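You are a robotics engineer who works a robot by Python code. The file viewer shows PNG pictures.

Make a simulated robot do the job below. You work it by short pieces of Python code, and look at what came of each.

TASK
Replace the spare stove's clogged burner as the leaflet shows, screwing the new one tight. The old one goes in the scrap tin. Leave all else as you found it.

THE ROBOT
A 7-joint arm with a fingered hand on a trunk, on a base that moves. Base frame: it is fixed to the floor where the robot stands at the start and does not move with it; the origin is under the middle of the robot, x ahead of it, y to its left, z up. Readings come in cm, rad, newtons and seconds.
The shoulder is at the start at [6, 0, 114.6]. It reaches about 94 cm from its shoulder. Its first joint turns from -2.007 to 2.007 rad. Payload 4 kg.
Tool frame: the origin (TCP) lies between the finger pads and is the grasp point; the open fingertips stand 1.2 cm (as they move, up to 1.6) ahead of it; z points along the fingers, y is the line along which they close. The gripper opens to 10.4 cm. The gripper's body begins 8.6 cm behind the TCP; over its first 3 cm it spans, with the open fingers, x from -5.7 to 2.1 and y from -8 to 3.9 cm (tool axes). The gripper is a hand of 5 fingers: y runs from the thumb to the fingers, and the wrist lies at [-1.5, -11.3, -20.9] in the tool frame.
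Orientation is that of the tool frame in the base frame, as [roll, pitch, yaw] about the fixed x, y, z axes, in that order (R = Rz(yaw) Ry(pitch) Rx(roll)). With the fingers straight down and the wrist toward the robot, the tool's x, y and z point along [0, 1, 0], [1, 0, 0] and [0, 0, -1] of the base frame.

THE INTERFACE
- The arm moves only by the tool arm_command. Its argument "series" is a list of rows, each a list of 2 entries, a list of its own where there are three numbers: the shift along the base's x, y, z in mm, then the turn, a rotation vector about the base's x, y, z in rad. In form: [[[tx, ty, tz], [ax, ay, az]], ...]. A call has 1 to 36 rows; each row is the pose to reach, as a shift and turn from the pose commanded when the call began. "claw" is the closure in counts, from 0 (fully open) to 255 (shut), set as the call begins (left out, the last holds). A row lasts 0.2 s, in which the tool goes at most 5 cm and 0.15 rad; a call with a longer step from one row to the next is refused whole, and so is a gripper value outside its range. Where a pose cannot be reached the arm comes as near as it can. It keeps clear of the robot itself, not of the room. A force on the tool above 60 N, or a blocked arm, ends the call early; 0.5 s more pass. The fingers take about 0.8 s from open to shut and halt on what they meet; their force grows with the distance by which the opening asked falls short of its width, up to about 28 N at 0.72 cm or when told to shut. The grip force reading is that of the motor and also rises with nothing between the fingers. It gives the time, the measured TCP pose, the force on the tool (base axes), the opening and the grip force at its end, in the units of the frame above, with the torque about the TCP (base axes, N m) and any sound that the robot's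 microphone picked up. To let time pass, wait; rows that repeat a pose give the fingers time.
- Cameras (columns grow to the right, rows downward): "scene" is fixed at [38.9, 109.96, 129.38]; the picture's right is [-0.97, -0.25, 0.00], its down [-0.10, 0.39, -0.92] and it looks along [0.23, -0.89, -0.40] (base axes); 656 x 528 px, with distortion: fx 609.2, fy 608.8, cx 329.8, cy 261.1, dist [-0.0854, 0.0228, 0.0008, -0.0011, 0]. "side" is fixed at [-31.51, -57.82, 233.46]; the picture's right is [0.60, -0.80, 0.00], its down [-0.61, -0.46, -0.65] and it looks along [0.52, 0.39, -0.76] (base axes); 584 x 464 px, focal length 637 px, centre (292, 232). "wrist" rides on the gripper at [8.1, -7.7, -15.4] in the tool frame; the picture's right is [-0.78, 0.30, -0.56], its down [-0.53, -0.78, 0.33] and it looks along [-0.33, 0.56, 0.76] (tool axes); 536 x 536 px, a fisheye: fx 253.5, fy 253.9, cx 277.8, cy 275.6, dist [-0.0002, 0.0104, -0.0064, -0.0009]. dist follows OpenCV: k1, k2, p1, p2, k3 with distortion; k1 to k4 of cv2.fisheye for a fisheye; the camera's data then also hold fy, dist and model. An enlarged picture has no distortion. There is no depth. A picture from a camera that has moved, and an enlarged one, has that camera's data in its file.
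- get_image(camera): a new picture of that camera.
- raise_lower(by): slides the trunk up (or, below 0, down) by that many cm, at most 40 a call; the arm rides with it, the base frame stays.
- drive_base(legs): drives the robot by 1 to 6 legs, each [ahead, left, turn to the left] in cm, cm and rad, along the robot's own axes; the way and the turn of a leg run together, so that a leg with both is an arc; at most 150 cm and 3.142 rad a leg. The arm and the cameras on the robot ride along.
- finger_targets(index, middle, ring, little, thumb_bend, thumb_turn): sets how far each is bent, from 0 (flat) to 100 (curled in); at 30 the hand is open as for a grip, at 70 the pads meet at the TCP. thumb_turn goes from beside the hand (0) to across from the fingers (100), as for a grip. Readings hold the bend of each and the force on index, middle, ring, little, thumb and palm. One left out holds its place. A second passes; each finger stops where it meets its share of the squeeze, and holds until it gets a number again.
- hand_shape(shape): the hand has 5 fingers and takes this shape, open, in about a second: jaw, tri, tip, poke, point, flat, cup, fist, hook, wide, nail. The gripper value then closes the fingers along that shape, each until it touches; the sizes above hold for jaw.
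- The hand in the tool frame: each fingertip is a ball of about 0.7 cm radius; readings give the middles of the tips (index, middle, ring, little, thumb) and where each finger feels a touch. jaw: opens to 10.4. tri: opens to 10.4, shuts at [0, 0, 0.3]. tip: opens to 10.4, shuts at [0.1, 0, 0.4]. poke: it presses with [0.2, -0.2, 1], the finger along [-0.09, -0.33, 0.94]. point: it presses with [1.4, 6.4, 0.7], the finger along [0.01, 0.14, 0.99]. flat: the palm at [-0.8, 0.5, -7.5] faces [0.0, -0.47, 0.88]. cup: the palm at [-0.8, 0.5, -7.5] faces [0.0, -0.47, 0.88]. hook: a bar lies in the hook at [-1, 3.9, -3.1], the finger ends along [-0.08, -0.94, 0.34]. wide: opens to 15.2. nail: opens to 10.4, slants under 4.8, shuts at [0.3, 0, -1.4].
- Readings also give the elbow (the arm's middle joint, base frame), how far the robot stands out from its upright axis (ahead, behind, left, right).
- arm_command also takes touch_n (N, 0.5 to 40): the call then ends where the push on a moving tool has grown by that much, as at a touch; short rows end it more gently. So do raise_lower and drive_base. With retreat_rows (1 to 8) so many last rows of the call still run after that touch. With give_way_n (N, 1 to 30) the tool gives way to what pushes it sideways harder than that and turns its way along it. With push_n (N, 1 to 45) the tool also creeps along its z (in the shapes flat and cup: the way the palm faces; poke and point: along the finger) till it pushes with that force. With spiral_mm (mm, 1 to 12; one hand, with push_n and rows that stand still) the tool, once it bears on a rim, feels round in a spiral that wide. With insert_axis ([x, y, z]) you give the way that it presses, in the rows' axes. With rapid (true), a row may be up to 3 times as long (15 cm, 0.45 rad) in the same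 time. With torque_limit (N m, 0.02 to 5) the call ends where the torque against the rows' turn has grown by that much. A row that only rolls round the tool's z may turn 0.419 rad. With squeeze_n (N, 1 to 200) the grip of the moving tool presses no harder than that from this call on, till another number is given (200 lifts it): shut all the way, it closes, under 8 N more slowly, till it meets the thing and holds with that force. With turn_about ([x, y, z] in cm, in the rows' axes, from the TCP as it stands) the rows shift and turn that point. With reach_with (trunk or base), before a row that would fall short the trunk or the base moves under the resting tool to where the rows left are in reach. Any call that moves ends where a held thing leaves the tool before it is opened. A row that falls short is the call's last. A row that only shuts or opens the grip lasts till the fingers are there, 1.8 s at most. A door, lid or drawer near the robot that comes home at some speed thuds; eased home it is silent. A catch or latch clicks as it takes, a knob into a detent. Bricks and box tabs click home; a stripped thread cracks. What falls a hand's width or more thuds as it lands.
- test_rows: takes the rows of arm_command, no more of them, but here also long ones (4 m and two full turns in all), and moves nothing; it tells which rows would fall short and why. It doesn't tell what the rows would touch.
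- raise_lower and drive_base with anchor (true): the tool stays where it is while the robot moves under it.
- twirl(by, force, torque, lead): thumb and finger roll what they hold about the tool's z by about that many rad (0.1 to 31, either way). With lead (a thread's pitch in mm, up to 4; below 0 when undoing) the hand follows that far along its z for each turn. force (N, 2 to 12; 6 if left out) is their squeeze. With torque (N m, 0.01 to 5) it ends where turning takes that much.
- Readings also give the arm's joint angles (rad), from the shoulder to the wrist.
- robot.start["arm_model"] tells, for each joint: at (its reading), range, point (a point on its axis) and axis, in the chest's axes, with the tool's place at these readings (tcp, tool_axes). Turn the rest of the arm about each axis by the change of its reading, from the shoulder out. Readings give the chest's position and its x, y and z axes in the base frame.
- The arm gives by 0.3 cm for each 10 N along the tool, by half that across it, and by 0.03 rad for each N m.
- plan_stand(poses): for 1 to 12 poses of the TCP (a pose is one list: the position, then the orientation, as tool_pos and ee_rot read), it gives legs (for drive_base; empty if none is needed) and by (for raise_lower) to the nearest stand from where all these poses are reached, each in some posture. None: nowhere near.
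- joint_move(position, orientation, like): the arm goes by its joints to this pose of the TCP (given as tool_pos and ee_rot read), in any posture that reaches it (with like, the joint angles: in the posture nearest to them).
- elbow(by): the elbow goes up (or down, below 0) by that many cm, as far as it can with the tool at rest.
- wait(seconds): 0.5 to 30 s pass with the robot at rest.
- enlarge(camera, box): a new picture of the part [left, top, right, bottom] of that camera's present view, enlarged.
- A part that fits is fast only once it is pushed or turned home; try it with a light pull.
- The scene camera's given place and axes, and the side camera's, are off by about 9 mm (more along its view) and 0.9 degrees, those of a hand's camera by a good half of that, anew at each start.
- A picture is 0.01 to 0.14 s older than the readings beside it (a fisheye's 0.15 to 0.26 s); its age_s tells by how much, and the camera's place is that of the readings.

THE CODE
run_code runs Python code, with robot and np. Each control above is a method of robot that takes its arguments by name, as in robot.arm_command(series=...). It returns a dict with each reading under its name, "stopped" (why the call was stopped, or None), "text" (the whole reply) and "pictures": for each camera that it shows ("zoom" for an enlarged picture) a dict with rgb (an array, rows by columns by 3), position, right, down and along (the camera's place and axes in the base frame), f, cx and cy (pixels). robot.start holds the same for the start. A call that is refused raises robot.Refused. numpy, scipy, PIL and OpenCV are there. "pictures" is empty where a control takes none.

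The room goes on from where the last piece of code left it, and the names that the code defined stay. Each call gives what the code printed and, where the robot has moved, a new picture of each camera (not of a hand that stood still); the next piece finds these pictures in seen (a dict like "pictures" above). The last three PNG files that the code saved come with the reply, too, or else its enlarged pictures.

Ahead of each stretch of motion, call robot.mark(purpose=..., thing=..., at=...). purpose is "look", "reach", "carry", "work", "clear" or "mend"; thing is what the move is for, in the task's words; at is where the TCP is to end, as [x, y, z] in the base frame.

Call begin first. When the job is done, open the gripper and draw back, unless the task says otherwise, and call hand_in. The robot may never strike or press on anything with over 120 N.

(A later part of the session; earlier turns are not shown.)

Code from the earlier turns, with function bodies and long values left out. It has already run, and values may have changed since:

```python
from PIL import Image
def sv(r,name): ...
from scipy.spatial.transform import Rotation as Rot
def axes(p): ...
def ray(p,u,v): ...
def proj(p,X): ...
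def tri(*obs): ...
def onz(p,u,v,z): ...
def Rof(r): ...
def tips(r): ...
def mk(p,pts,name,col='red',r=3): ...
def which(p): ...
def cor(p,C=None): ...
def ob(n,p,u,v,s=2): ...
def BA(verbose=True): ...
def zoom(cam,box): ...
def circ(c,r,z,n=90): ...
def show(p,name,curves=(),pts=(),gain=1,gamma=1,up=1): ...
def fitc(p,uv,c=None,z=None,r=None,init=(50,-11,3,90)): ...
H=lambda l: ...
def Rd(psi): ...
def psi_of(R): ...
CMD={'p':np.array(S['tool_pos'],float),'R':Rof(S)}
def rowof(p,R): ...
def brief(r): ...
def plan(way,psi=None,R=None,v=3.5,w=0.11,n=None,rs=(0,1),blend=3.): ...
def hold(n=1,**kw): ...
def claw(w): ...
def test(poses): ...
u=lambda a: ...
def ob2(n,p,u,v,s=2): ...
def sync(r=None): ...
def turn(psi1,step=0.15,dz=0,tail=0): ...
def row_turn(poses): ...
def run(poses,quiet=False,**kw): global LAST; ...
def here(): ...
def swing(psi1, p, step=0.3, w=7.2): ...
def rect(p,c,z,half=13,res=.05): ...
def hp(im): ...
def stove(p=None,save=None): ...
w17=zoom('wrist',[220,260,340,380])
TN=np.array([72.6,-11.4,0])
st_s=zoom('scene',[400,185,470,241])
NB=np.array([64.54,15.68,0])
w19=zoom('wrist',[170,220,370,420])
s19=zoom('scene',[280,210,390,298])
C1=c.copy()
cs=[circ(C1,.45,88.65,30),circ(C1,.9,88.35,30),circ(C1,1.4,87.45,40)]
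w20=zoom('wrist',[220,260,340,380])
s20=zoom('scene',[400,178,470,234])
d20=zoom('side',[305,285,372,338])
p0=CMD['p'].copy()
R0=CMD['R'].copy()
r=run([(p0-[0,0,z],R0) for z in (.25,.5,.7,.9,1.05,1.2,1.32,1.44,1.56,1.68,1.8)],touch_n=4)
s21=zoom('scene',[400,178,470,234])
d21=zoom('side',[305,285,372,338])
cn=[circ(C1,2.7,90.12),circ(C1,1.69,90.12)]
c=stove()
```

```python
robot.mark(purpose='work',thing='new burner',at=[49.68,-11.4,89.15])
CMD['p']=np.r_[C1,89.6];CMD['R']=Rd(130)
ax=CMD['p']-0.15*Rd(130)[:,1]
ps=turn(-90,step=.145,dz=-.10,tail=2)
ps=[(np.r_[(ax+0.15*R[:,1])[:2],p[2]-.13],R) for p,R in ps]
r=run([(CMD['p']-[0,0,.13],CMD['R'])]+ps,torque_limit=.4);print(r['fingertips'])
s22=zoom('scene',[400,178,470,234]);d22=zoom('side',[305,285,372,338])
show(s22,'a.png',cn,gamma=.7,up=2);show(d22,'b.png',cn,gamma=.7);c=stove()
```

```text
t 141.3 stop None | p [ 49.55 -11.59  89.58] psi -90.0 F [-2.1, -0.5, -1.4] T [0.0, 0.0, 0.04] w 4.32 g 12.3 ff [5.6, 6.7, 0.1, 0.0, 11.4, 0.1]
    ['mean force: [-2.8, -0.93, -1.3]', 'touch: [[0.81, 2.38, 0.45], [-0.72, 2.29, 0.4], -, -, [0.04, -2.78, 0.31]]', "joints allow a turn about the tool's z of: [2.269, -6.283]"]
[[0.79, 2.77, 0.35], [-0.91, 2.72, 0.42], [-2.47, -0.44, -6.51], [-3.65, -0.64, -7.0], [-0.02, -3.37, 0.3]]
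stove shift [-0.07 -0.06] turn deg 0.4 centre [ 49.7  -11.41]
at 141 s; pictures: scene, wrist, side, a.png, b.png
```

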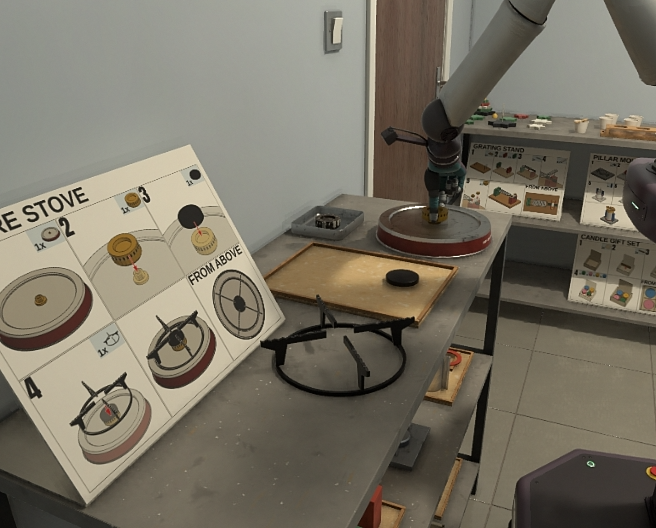

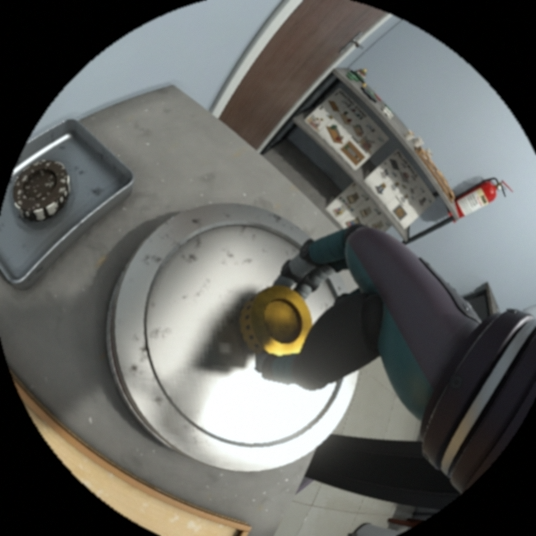

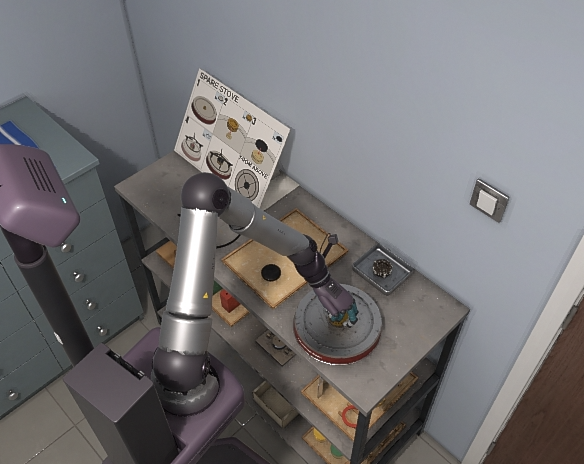

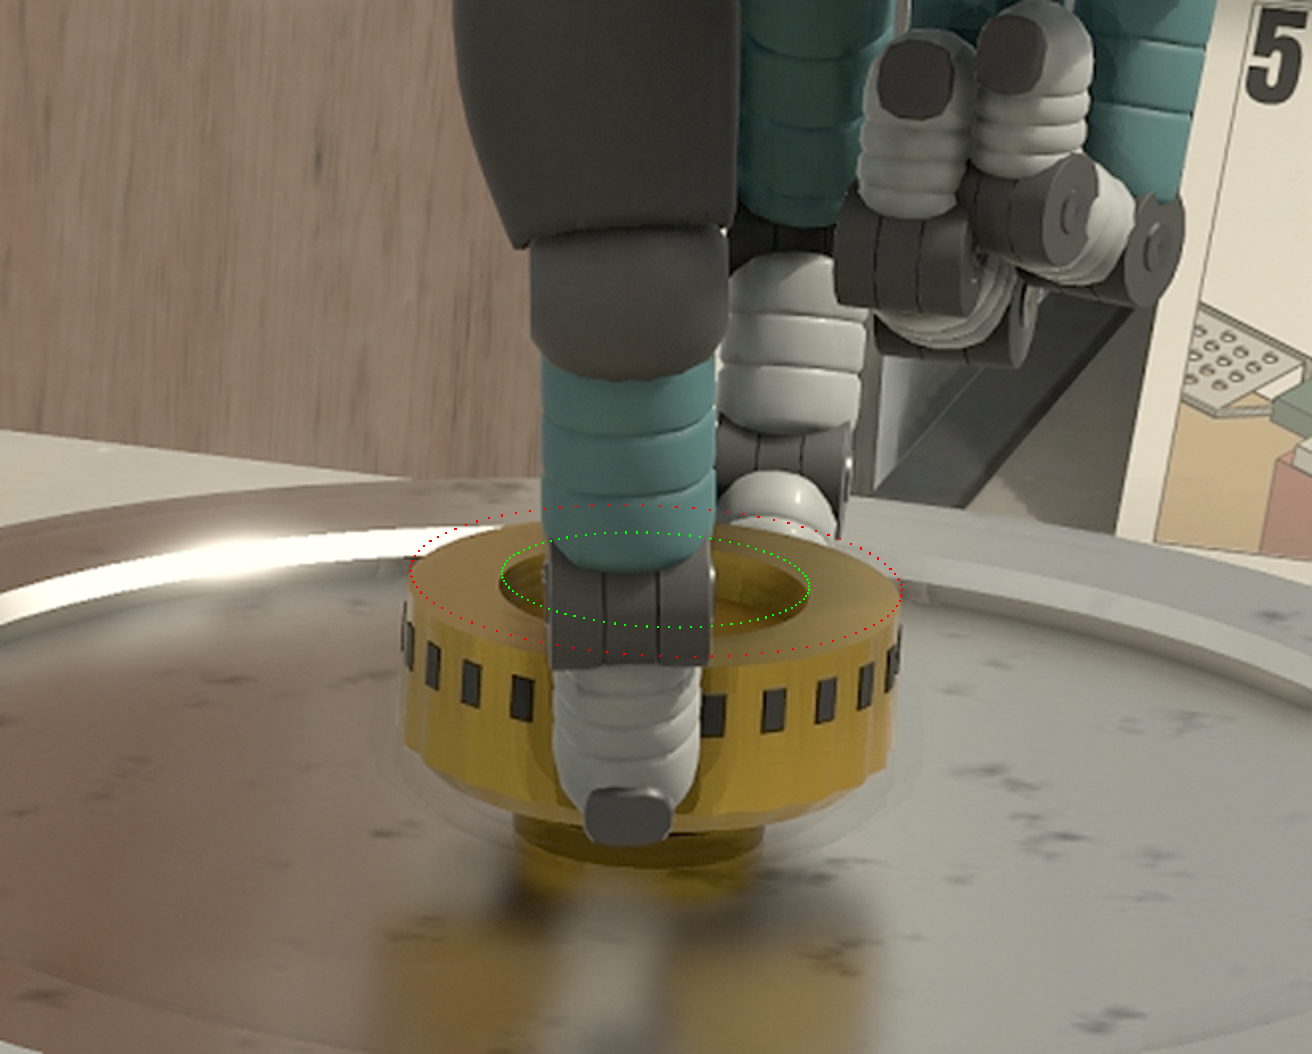

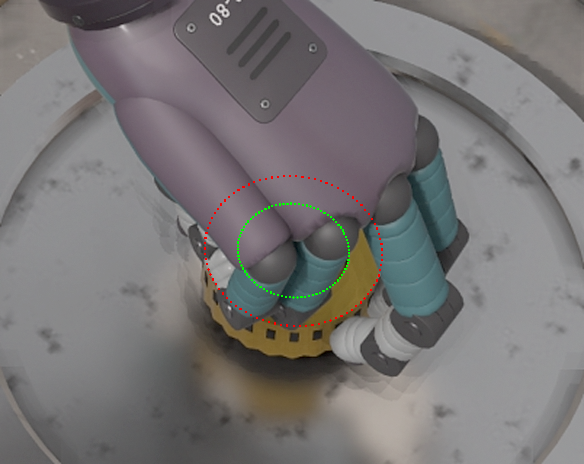

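```python
CMD['p']=CMD['p']+[0,0,.14]
AX=np.array([49.70,-11.45]);top=90.02
for k in range(2):
    r=swing(130,np.r_[AX,top-.47])
    r=run(here()+turn(-90,step=.145,dz=-.11,tail=2),claw=255,squeeze_n=12,torque_limit=.3);c=stove()
    top-=.092
    if r['stopped']: break
s22=zoom('scene',[400,178,470,234]);show(s22,'a.png',[circ(c,2.7,top),circ(c,1.69,top)],gamma=.7,up=2)
```

```text
t 145.7 stop None | p [ 49.6  -11.33  89.68] psi 130.3 F [0.3, 0.3, 0.0] T [0.01, -0.01, -0.01] w 7.46 g 0.1 ff [0.0, 0.0, 0.1, 0.1, 0.0, 0.1]
    ["joints allow a turn about the tool's z of: [6.109, -3.316]"]
t 153.7 stop None | p [ 49.67 -11.4   89.56] psi -90.3 F [-0.2, -3.1, 0.2] T [0.01, 0.0, 0.06] w 4.55 g 12.2 ff [6.6, 6.4, 0.1, 0.0, 10.0, 0.1]
    ['mean force: [-0.5, -1.95, -0.17]', 'touch: [[0.66, 2.52, 0.34], [-0.75, 2.51, 0.37], -, -, [0.0, -2.51, 0.33]]', "joints allow a turn about the tool's z of: [2.269, -6.283]"]
stove shift [-0.07 -0.06] turn deg 0.4 centre [ 49.7  -11.41]
t 158.2 stop None | p [ 49.65 -11.48  89.56] psi 129.9 F [-0.3, -0.3, -0.6] T [-0.01, -0.02, 0.0] w 7.19 g 0.1 ff [0.0, 0.0, 0.1, 0.1, 0.1, 0.1]
    ["joints allow a turn about the tool's z of: [6.109, -3.316]"]
t 165.7 stop None | p [ 49.64 -11.38  89.5 ] psi -89.9 F [0.0, -1.5, -0.9] T [-0.06, 0.0, 0.09] w 4.46 g 11.7 ff [6.4, 6.4, 0.1, 0.0, 10.0, 0.0]
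    ['mean force: [0.0, -2.29, 0.25]', 'touch: [[0.73, 2.49, 0.47], [-0.81, 2.46, 0.4], -, -, [-0.07, -2.68, 0.39]]', "joints allow a turn about the tool's z of: [2.269, -6.283]"]
stove shift [-0.07 -0.06] turn deg 0.4 centre [ 49.7  -11.41]
at 166 s; pictures: scene, wrist, side, a.png
```

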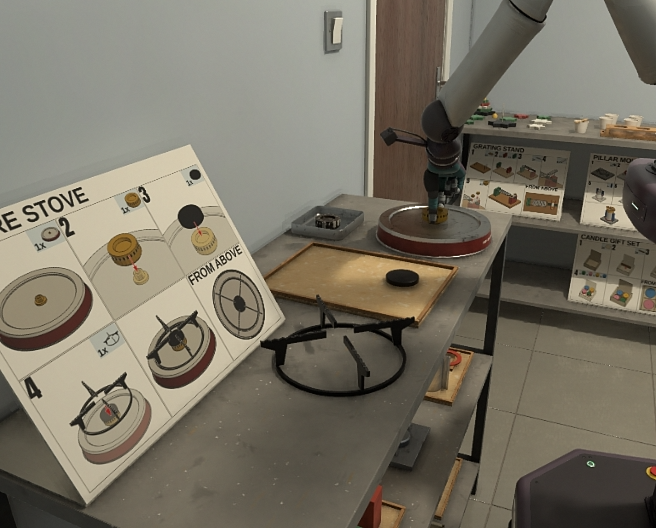

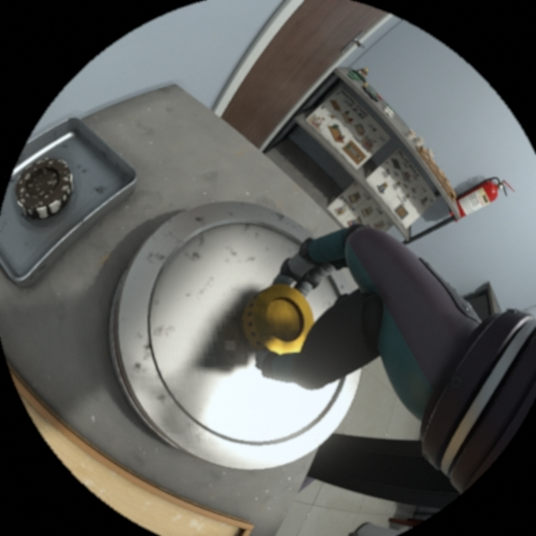

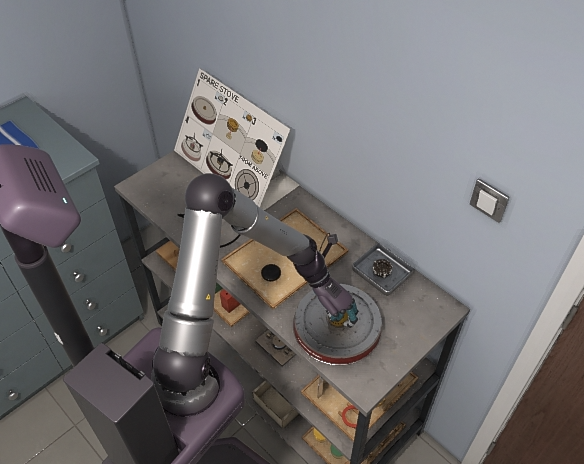

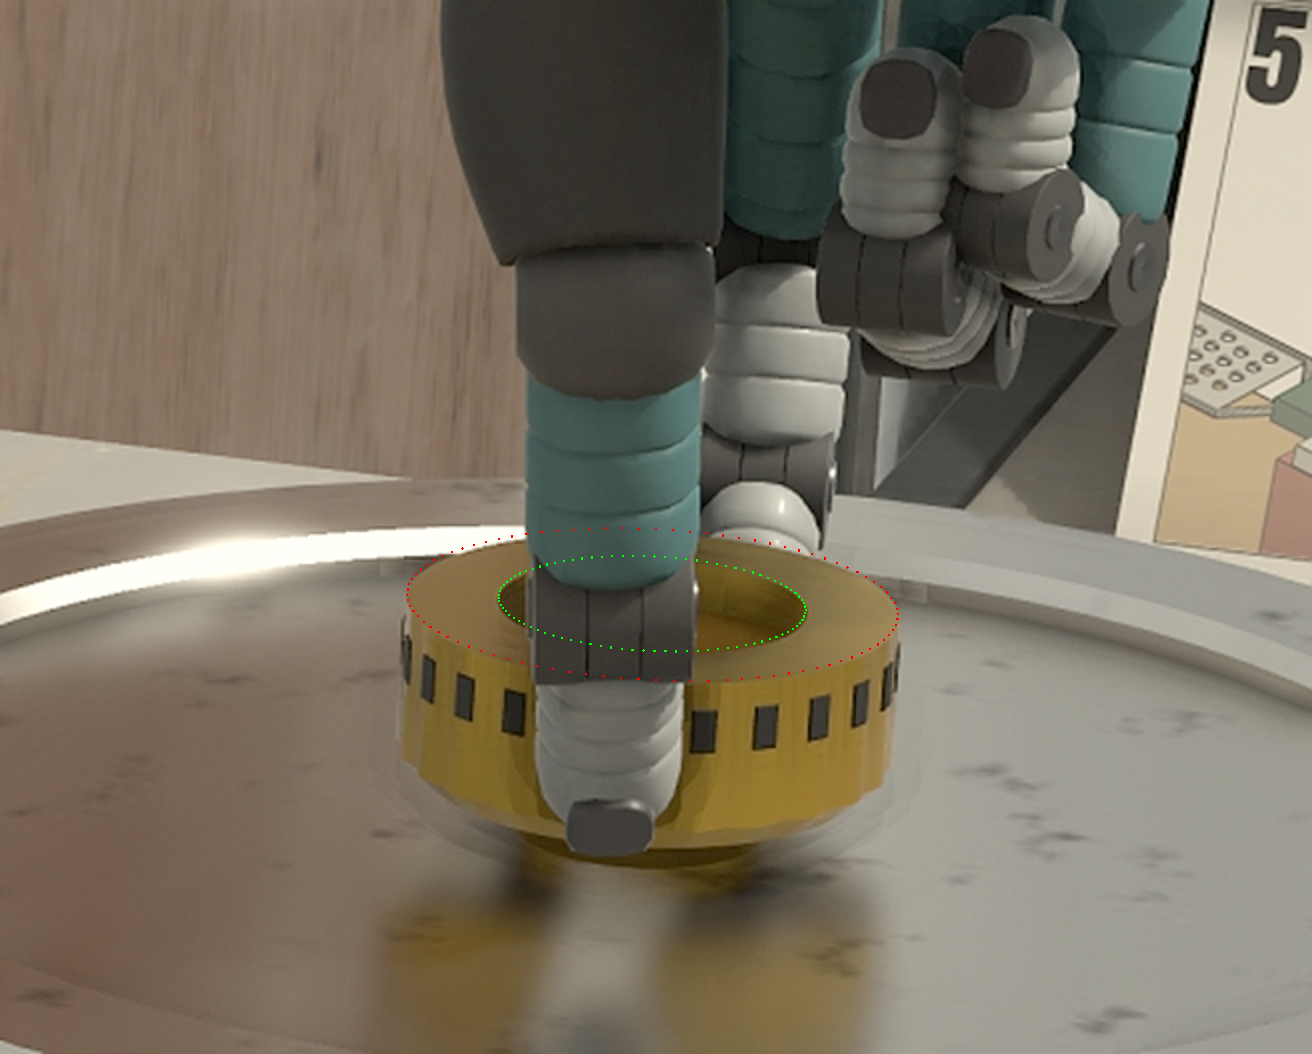

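```python
CMD['p']=CMD['p']+[-0.03,0.03,.1]
AX=np.array([49.68,-11.45])
for k in range(2):
    r=swing(130,np.r_[AX,top-.47])
    r=run(here()+turn(-90,step=.145,dz=-.11,tail=2),claw=255,squeeze_n=12,torque_limit=.25);c=stove()
    top-=.092
    if r['stopped']: break
s22=zoom('scene',[400,178,470,234]);show(s22,'a.png',[circ(c,2.7,top),circ(c,1.69,top)],gamma=.7,up=2);print(top)
```

```text
t 170.3 stop None | p [ 49.59 -11.46  89.29] psi 130.1 F [0.3, -0.1, -0.4] T [-0.01, 0.0, -0.01] w 7.39 g 0.1 ff [0.0, 0.0, 0.0, 0.0, 0.1, 0.0]
    ["joints allow a turn about the tool's z of: [6.109, -3.316]"]
t 178.1 stop None | p [ 49.47 -11.41  89.24] psi -90.4 F [-0.7, -2.4, 0.4] T [0.0, 0.02, 0.02] w 4.47 g 11.8 ff [6.3, 7.6, 0.0, 0.1, 10.6, 0.0]
    ['mean force: [-0.79, -2.8, 0.09]', 'touch: [[0.81, 2.52, 0.43], [-0.72, 2.5, 0.4], -, -, [0.1, -2.72, 0.26]]', "joints allow a turn about the tool's z of: [2.269, -6.283]"]
stove shift [-0.07 -0.06] turn deg 0.4 centre [ 49.7  -11.41]
t 182.7 stop None | p [ 49.7  -11.33  89.36] psi 129.9 F [0.6, 0.1, 0.3] T [0.01, -0.01, 0.02] w 7.36 g 0.1 ff [0.0, 0.1, 0.0, 0.1, 0.1, 0.1]
    ["joints allow a turn about the tool's z of: [6.109, -3.316]"]
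t 190.5 stop None | p [ 49.41 -11.41  89.19] psi -90.2 F [-2.1, -1.9, 1.3] T [-0.02, 0.02, 0.02] w 4.47 g 12.0 ff [6.8, 7.0, 0.0, 0.0, 11.2, 0.1]
    ['mean force: [-2.05, -1.85, 1.9]', 'touch: [[0.85, 2.49, 0.41], [-0.65, 2.54, 0.45], -, -, [0.08, -2.75, 0.32]]', "joints allow a turn about the tool's z of: [2.269, -6.283]"]
stove shift [-0.07 -0.06] turn deg 0.4 centre [ 49.7  -11.41]
89.652
at 191 s; pictures: scene, wrist, side, a.png
```

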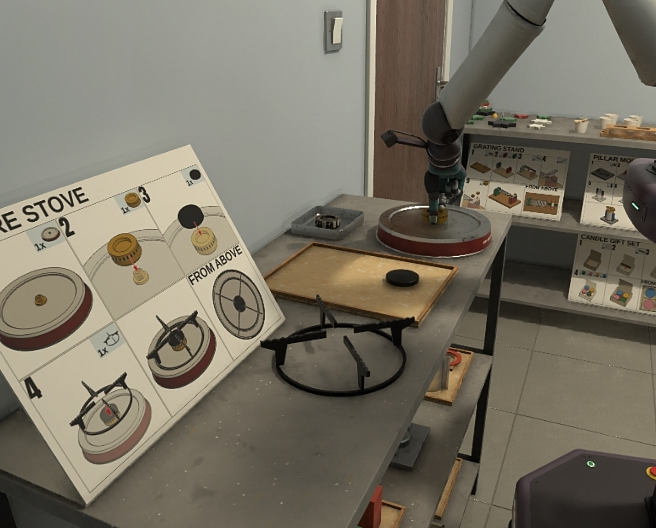

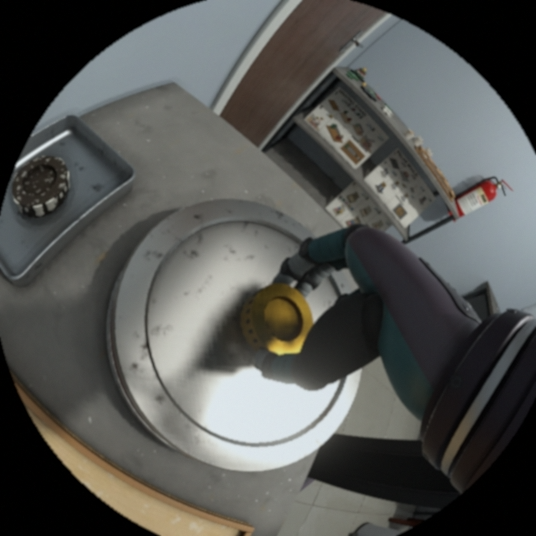

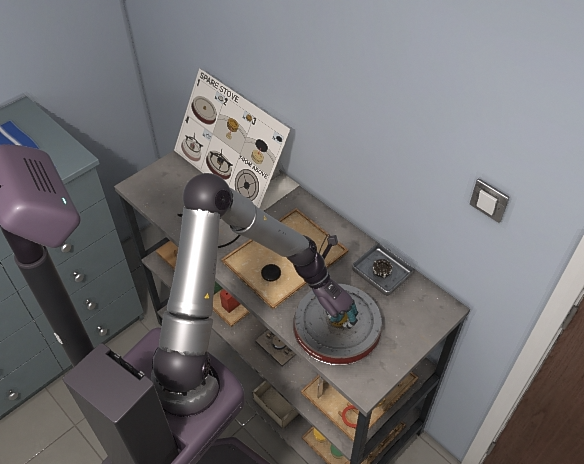

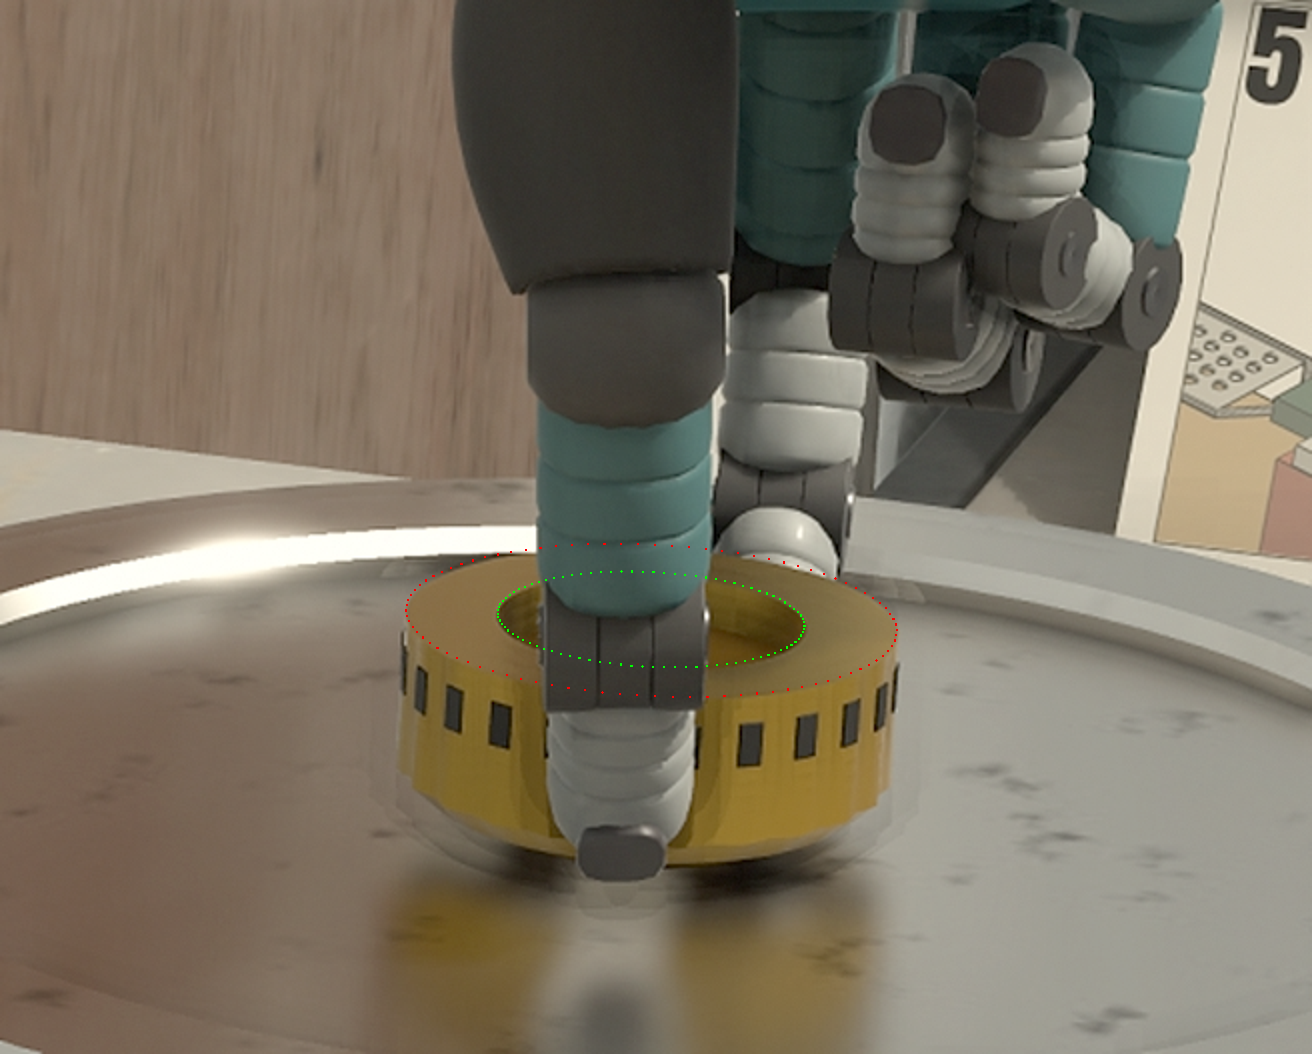

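```python
r=swing(130,np.r_[AX,top-.47])
r=run(here()+turn(-35,step=.09,dz=-.1),claw=255,squeeze_n=200,torque_limit=.35);print(r['fingertips']);c=stove()
s23=zoom('scene',[400,178,470,234]);show(s23,'a.png',[circ(c,2.7,89.6),circ(c,1.69,89.6)],gamma=.7,up=2)
```

```text
t 195.0 stop None | p [ 49.68 -11.36  89.15] psi 130.0 F [0.5, 0.2, 0.8] T [0.02, 0.01, -0.02] w 7.26 g 0.1 ff [0.1, 0.0, 0.0, 0.0, 0.0, 0.0]
    ["joints allow a turn about the tool's z of: [6.109, -3.316]"]
t 199.6 stop stopped in row 13: the torque grew by the amount asked; the commanded pose is now the measured one | p [ 49.53 -11.5   89.04] psi 80.9 F [1.1, -0.7, -0.8] T [0.01, -0.02, 0.42] w 3.79 g 28.2 ff [14.1, 14.4, 0.1, 0.1, 26.1, 0.1]
    ['touch: [[0.78, 2.53, 0.47], [-0.82, 2.49, 0.38], -, -, [-0.14, -2.59, 0.3]]', "joints allow a turn about the tool's z of: [5.411, -4.189]", 'stopped in row 13: the torque grew by the amount asked; the commanded pose is now the measured one']
[[0.96, 2.88, 0.37], [-0.81, 2.92, 0.42], [-2.46, -0.35, -6.61], [-3.66, -0.54, -7.1], [-0.17, -3.07, 0.32]]
stove shift [-0.07 -0.06] turn deg 0.4 centre [ 49.7  -11.41]
at 200 s; pictures: scene, wrist, side, a.png
```

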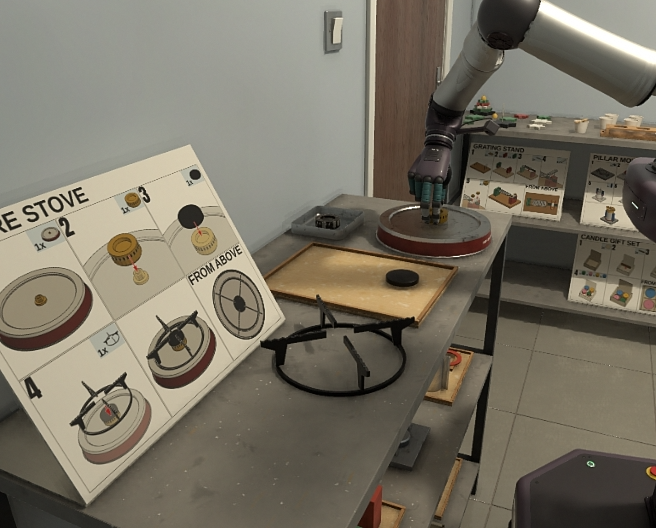

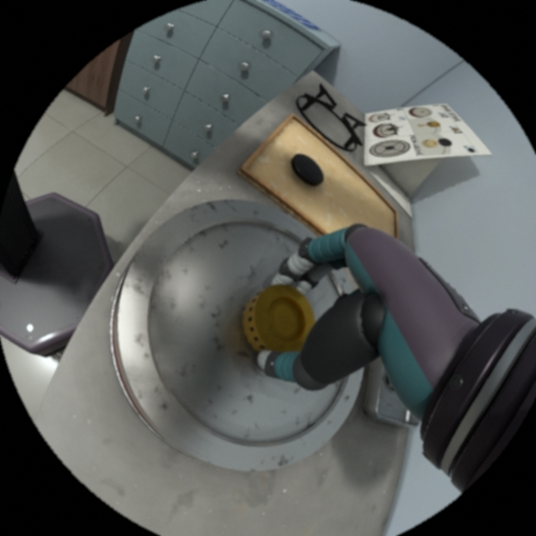

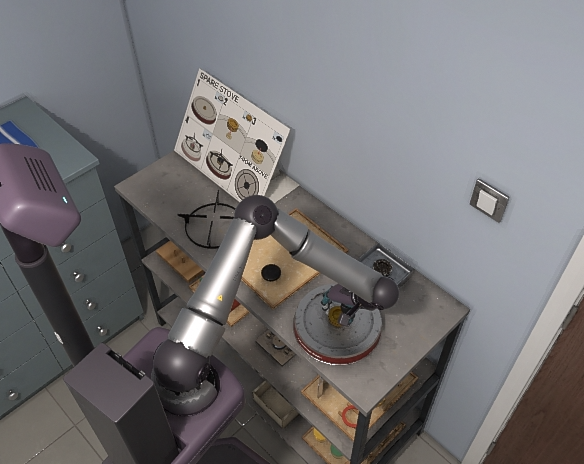

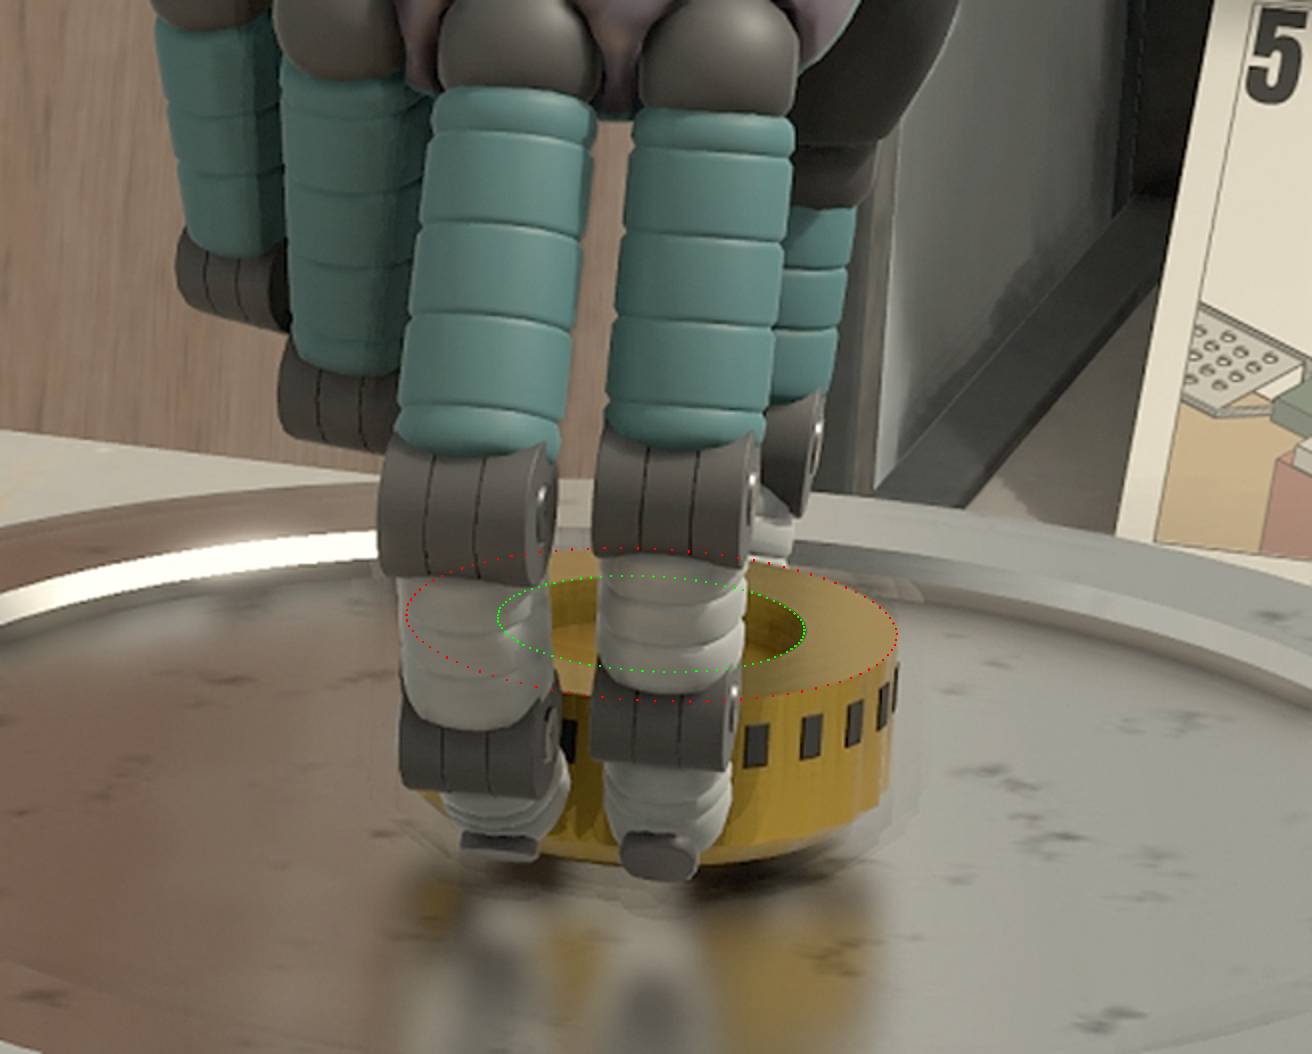

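```python
p0=CMD['p'].copy();R0=CMD['R'].copy()
r=run([(p0,Rot.from_rotvec([0,0,-.025*k]).as_matrix()@R0) for k in range(1,11)],torque_limit=.22);print(r['fingertips']);c=stove()
s24=zoom('scene',[400,178,470,234]);show(s24,'a.png',[circ(c,2.7,89.6),circ(c,1.69,89.6)],gamma=.7,up=2)
```

```text
t 200.8 stop stopped in row 4: the torque grew by the amount asked; the commanded pose is now the measured one | p [ 49.5  -11.49  89.04] psi 79.3 F [0.2, -0.1, 0.2] T [0.0, -0.01, 0.51] w 3.8 g 28.4 ff [14.3, 14.8, 0.1, 0.0, 26.5, 0.1]
    ['touch: [[0.85, 2.46, 0.47], [-0.71, 2.61, 0.42], -, -, [-0.16, -2.61, 0.23]]', "joints allow a turn about the tool's z of: [5.236, -4.363]", 'stopped in row 4: the torque grew by the amount asked; the commanded pose is now the measured one']
[[0.96, 2.88, 0.37], [-0.81, 2.97, 0.38], [-2.46, -0.35, -6.61], [-3.66, -0.54, -7.1], [-0.17, -3.07, 0.32]]
stove shift [-0.07 -0.06] turn deg 0.2 centre [ 49.7  -11.41]
at 201 s; pictures: scene, wrist, side, a.png
```

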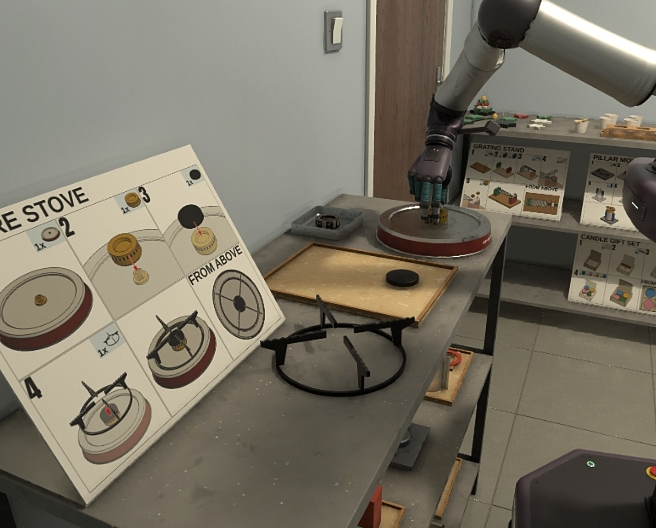

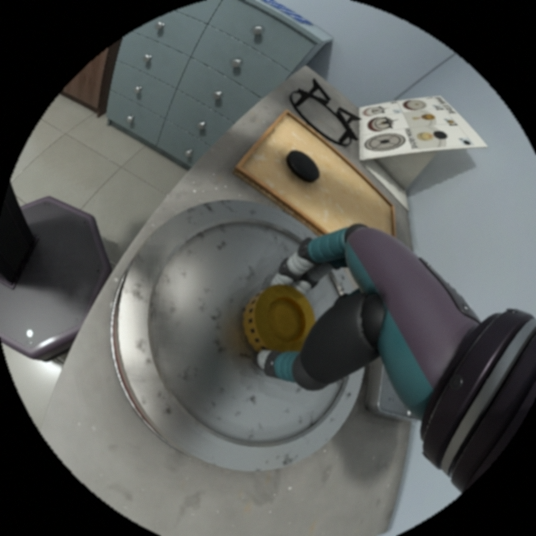

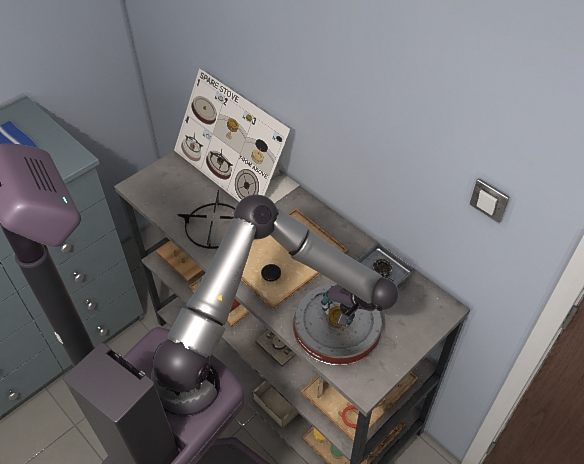

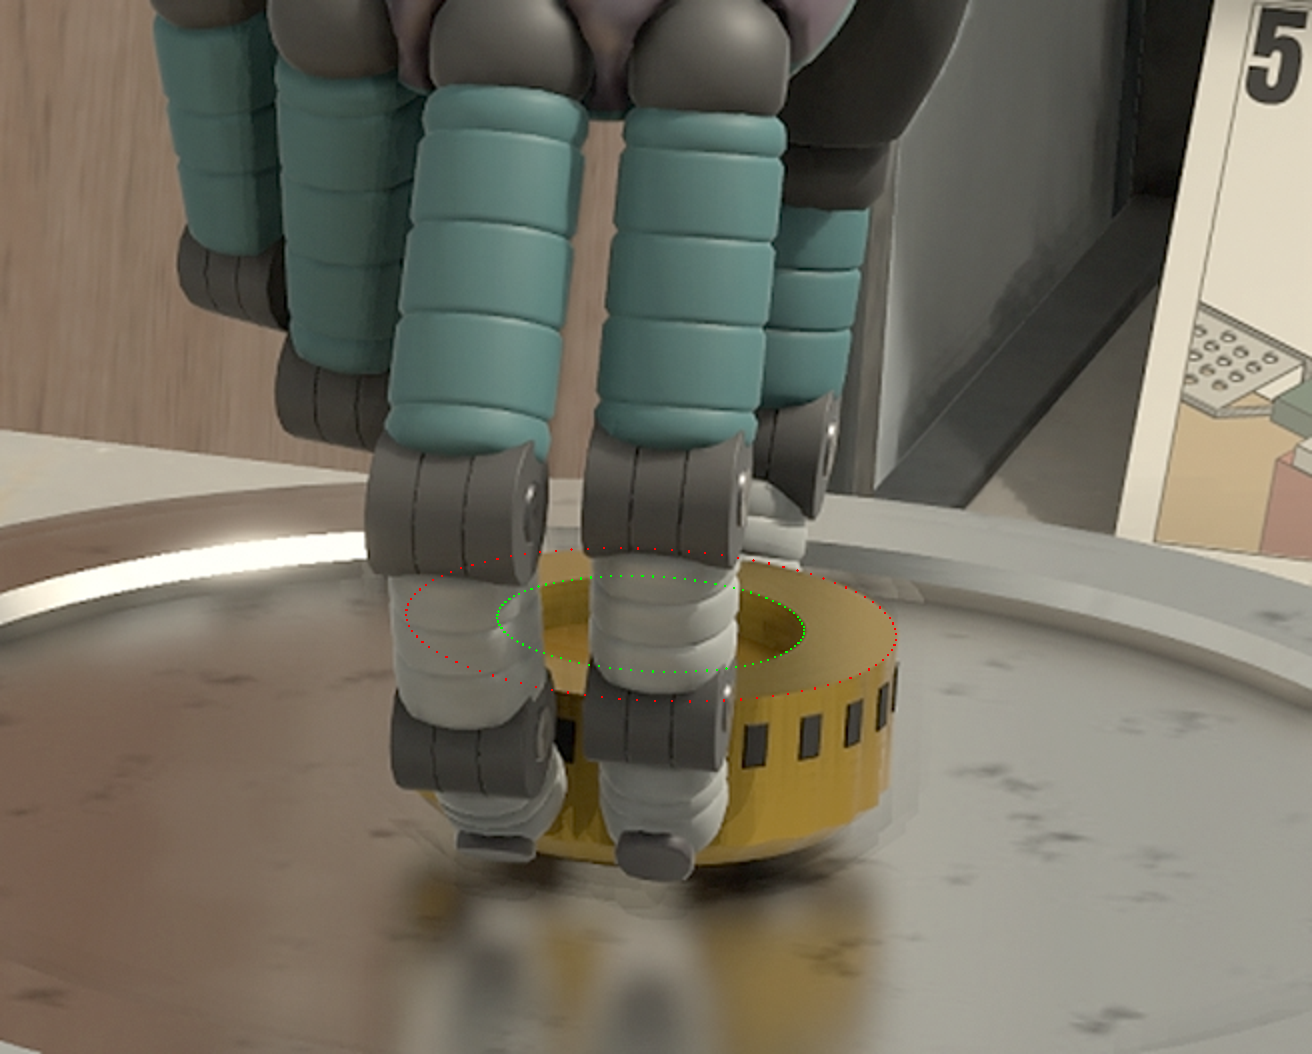

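```python
cp_s=zoom('scene',[360,245,445,313])
robot.mark(purpose='clear',thing='new burner',at=[49.7,-11.4,93])
r=hold(1,claw=claw(7.6));CMD['p']=np.array([49.56,-11.45,89.08]);CMD['R']=Rd(psi_of(Rof(r)))
CP=np.array([52.3,13.55,0])
robot.mark(purpose='reach',thing='burner cap',at=[52.3,13.55,85.9])
r=run(plan([np.r_[c,94.2],CP+[0,0,93.5],CP+[0,0,88.8]],psi=14,rs=(.15,.95),w=.13,blend=3.5));print(r['ee_rot'])
w25=zoom('wrist',[170,220,370,420])
cn=[circ(CP,2.85,85.85),circ(CP,2.85,85.07)]
show(w25,'a.png',cn,pts=tips(r),gamma=.7,up=2);show(cp_s,'b.png',cn,gamma=.7,up=2)
s25=zoom('scene',[400,178,470,234]);show(s25,'c.png',[circ(c,2.7,89.62),circ(c,1.69,89.62)],gamma=.7);c=stove()
```

```text
t 202.2 stop None | p [ 49.51 -11.3   89.08] psi 78.3 F [1.0, 0.1, 0.2] T [0.0, 0.0, 0.0] w 7.55 g 0.0 ff [0.0, 0.0, 0.1, 0.0, 0.1, 0.0]
    ['mean force: [0.06, 0.09, 0.05]', "joints allow a turn about the tool's z of: [5.236, -4.363]"]
t 206.0 stop None | p [52.32 13.58 88.84] psi 13.9 F [-0.1, 0.0, 0.9] T [-0.04, 0.01, 0.01] w 7.54 g 0.0 ff [0.1, 0.0, 0.1, 0.1, 0.0, 0.1]
    ["joints allow a turn about the tool's z of: [3.491, -5.934]"]
[3.138, -0.005, 1.813]
stove shift [-0.07 -0.07] turn deg 0.2 centre [ 49.7  -11.42]
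at 206 s; pictures: scene, wrist, side, a.png, b.png, c.png
```

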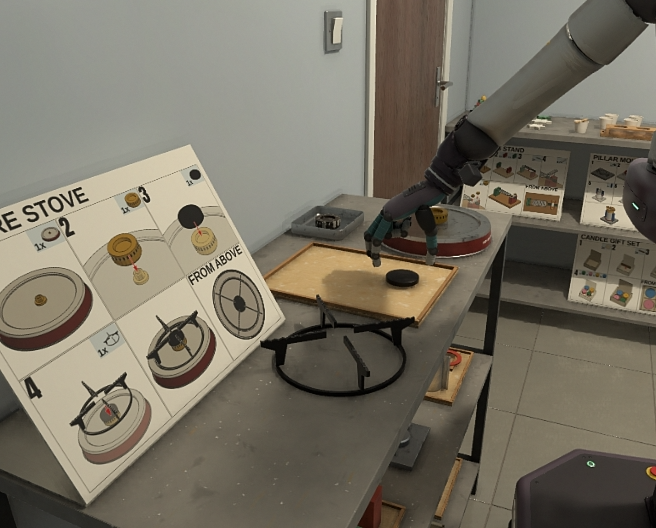

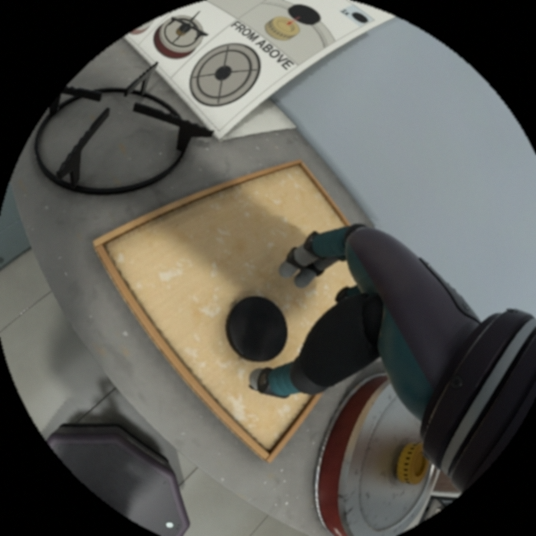

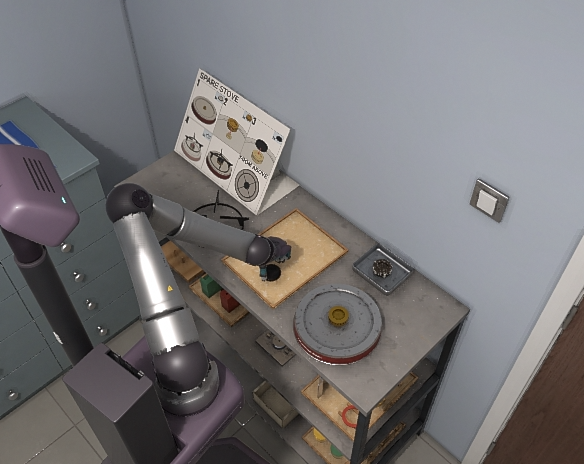

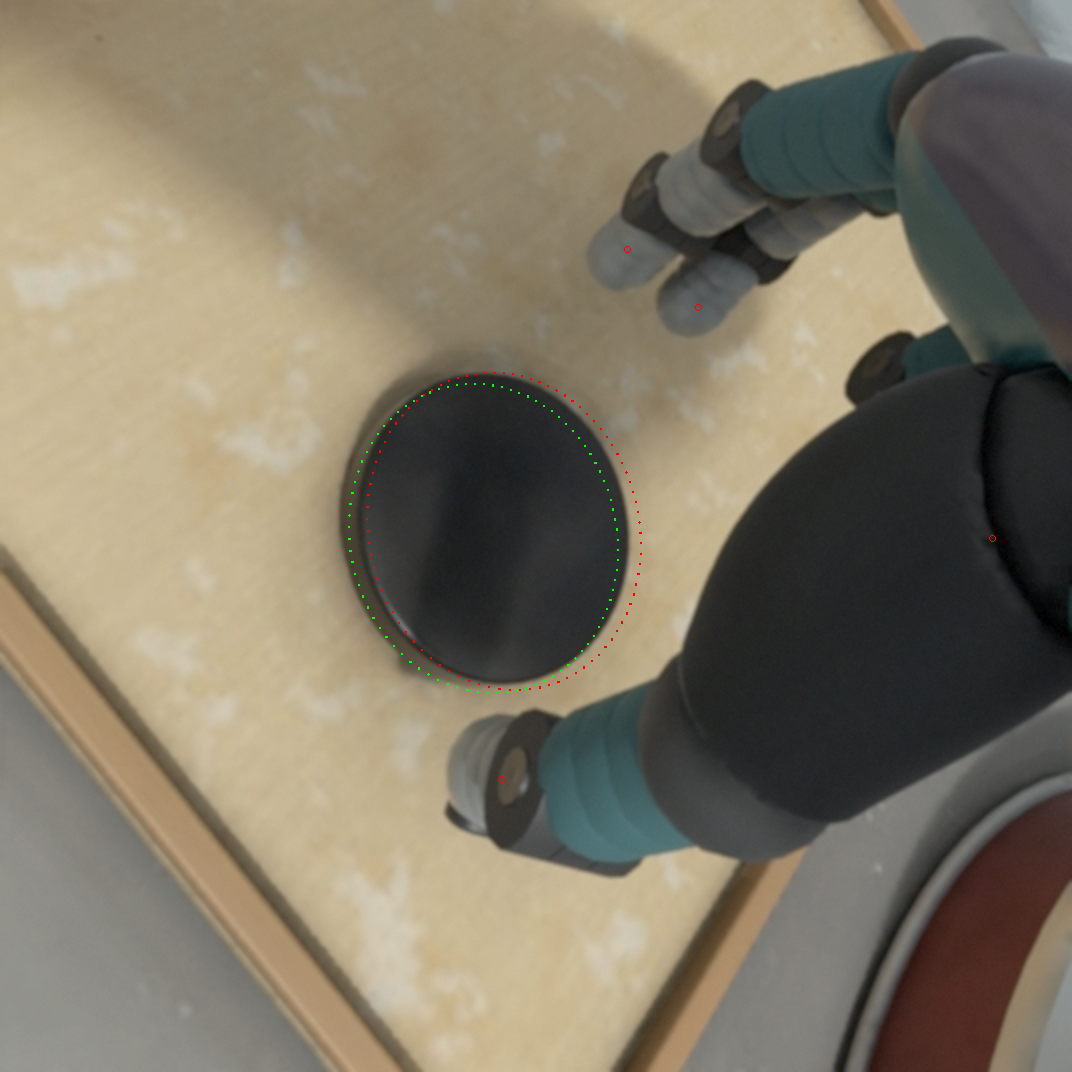

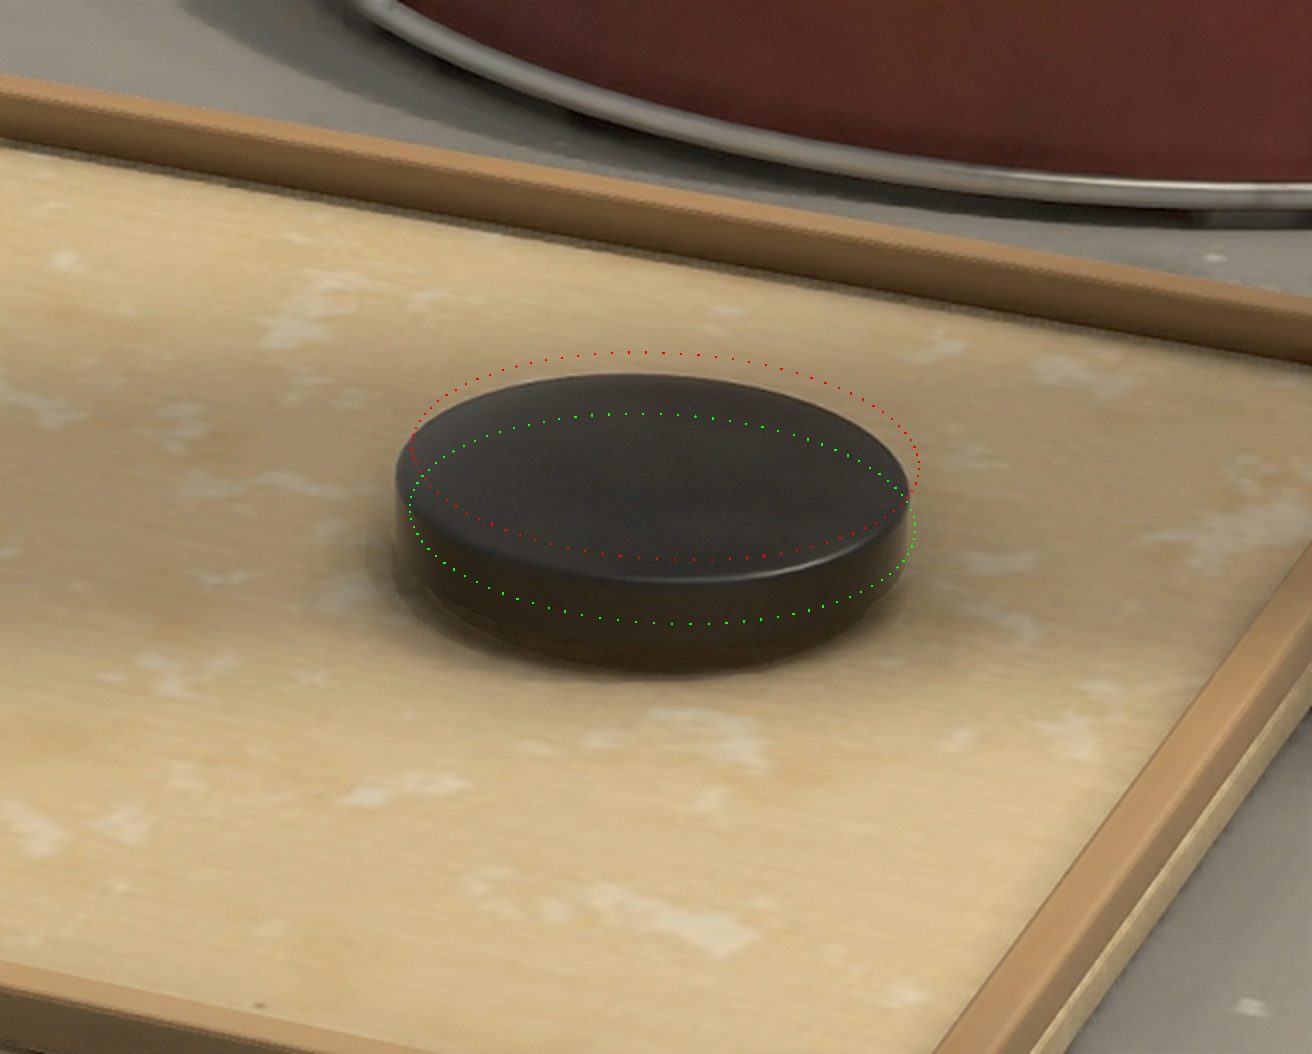

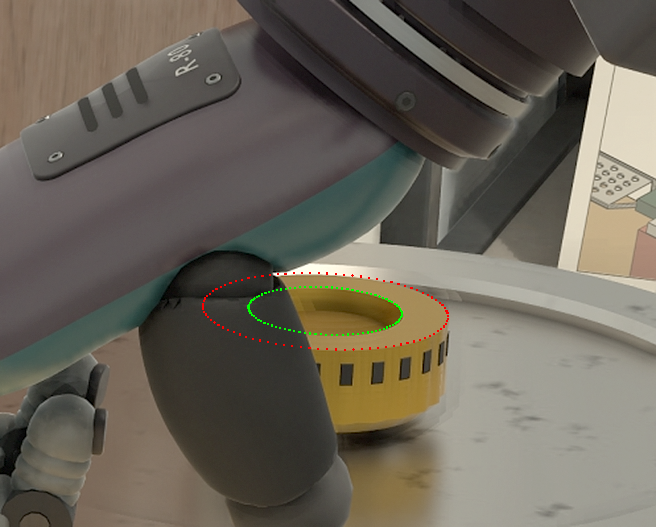

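```python
CP=np.array([52.5,13.62,0])
r=run(plan([CP+[0,0,85.75]],n=6),touch_n=3)
r=hold(1,claw=255,squeeze_n=10);print(r['fingertips'])
s26=zoom('scene',[360,240,445,308]);show(s26,'c.png',gamma=.7)
C2=c.copy()
if min(r['finger forces'][0],r['finger forces'][1])>3 and r['gripper_width']>4.6:
    robot.mark(purpose='carry',thing='burner cap',at=[49.8,-11.4,90.45])
    r=run(plan([CP+[0,0,93.8],np.r_[C2+[.12,.03],93.8],np.r_[C2+[.12,.03],91.6]],blend=4));print(r['fingertips'])
s27=zoom('scene',[400,178,470,234]);w27=zoom('wrist',[220,260,340,380])
cn=[circ(C2,2.85,91.5),circ(C2,2.85,90.72)]
show(s27,'a.png',cn,gamma=.7,up=2);show(w27,'b.png',cn+[circ(C2,2.7,89.62),circ(C2,2.7,87.9)],gamma=.7,up=2)
```

```text
t 207.8 stop None | p [52.28 13.79 85.87] psi 14.0 F [0.2, 0.1, 1.2] T [-0.02, 0.01, 0.01] w 7.54 g 0.1 ff [0.0, 0.0, 0.0, 0.0, 0.0, 0.0]
    ["joints allow a turn about the tool's z of: [3.491, -5.934]"]
t 209.2 stop None | p [52.27 13.8  85.87] psi 14.0 F [0.0, -0.6, -0.2] T [0.01, -0.02, -0.03] w 5.11 g 9.5 ff [3.4, 3.1, 0.1, 0.1, 6.5, 0.0]
    ['mean force: [0.05, 0.08, -0.34]', 'touch: [[0.73, 2.64, 0.42], [-0.71, 2.66, 0.43], -, -, [0.12, -2.96, 0.28]]', "joints allow a turn about the tool's z of: [3.491, -5.934]"]
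[[0.84, 3.2, 0.45], [-0.91, 3.23, 0.34], [-2.5, -0.73, -5.69], [-3.54, -0.81, -6.29], [-0.01, -3.56, 0.29]]
t 212.8 stop None | p [ 49.68 -11.06  91.72] psi 14.1 F [-0.8, 0.2, -1.3] T [0.03, -0.02, -0.01] w 5.07 g 10.2 ff [5.3, 4.9, 0.0, 0.1, 10.0, 0.1]
    ['touch: [[0.7, 2.72, 0.41], [-0.77, 2.67, 0.44], -, -, [-0.04, -2.93, 0.37]]', "joints allow a turn about the tool's z of: [1.047, -5.411]"]
[[0.91, 3.07, 0.44], [-0.91, 3.23, 0.34], [-2.52, -0.55, -6.53], [-3.73, -0.62, -7.12], [-0.01, -3.56, 0.29]]
at 213 s; pictures: scene, wrist, side, c.png, a.png, b.png
```

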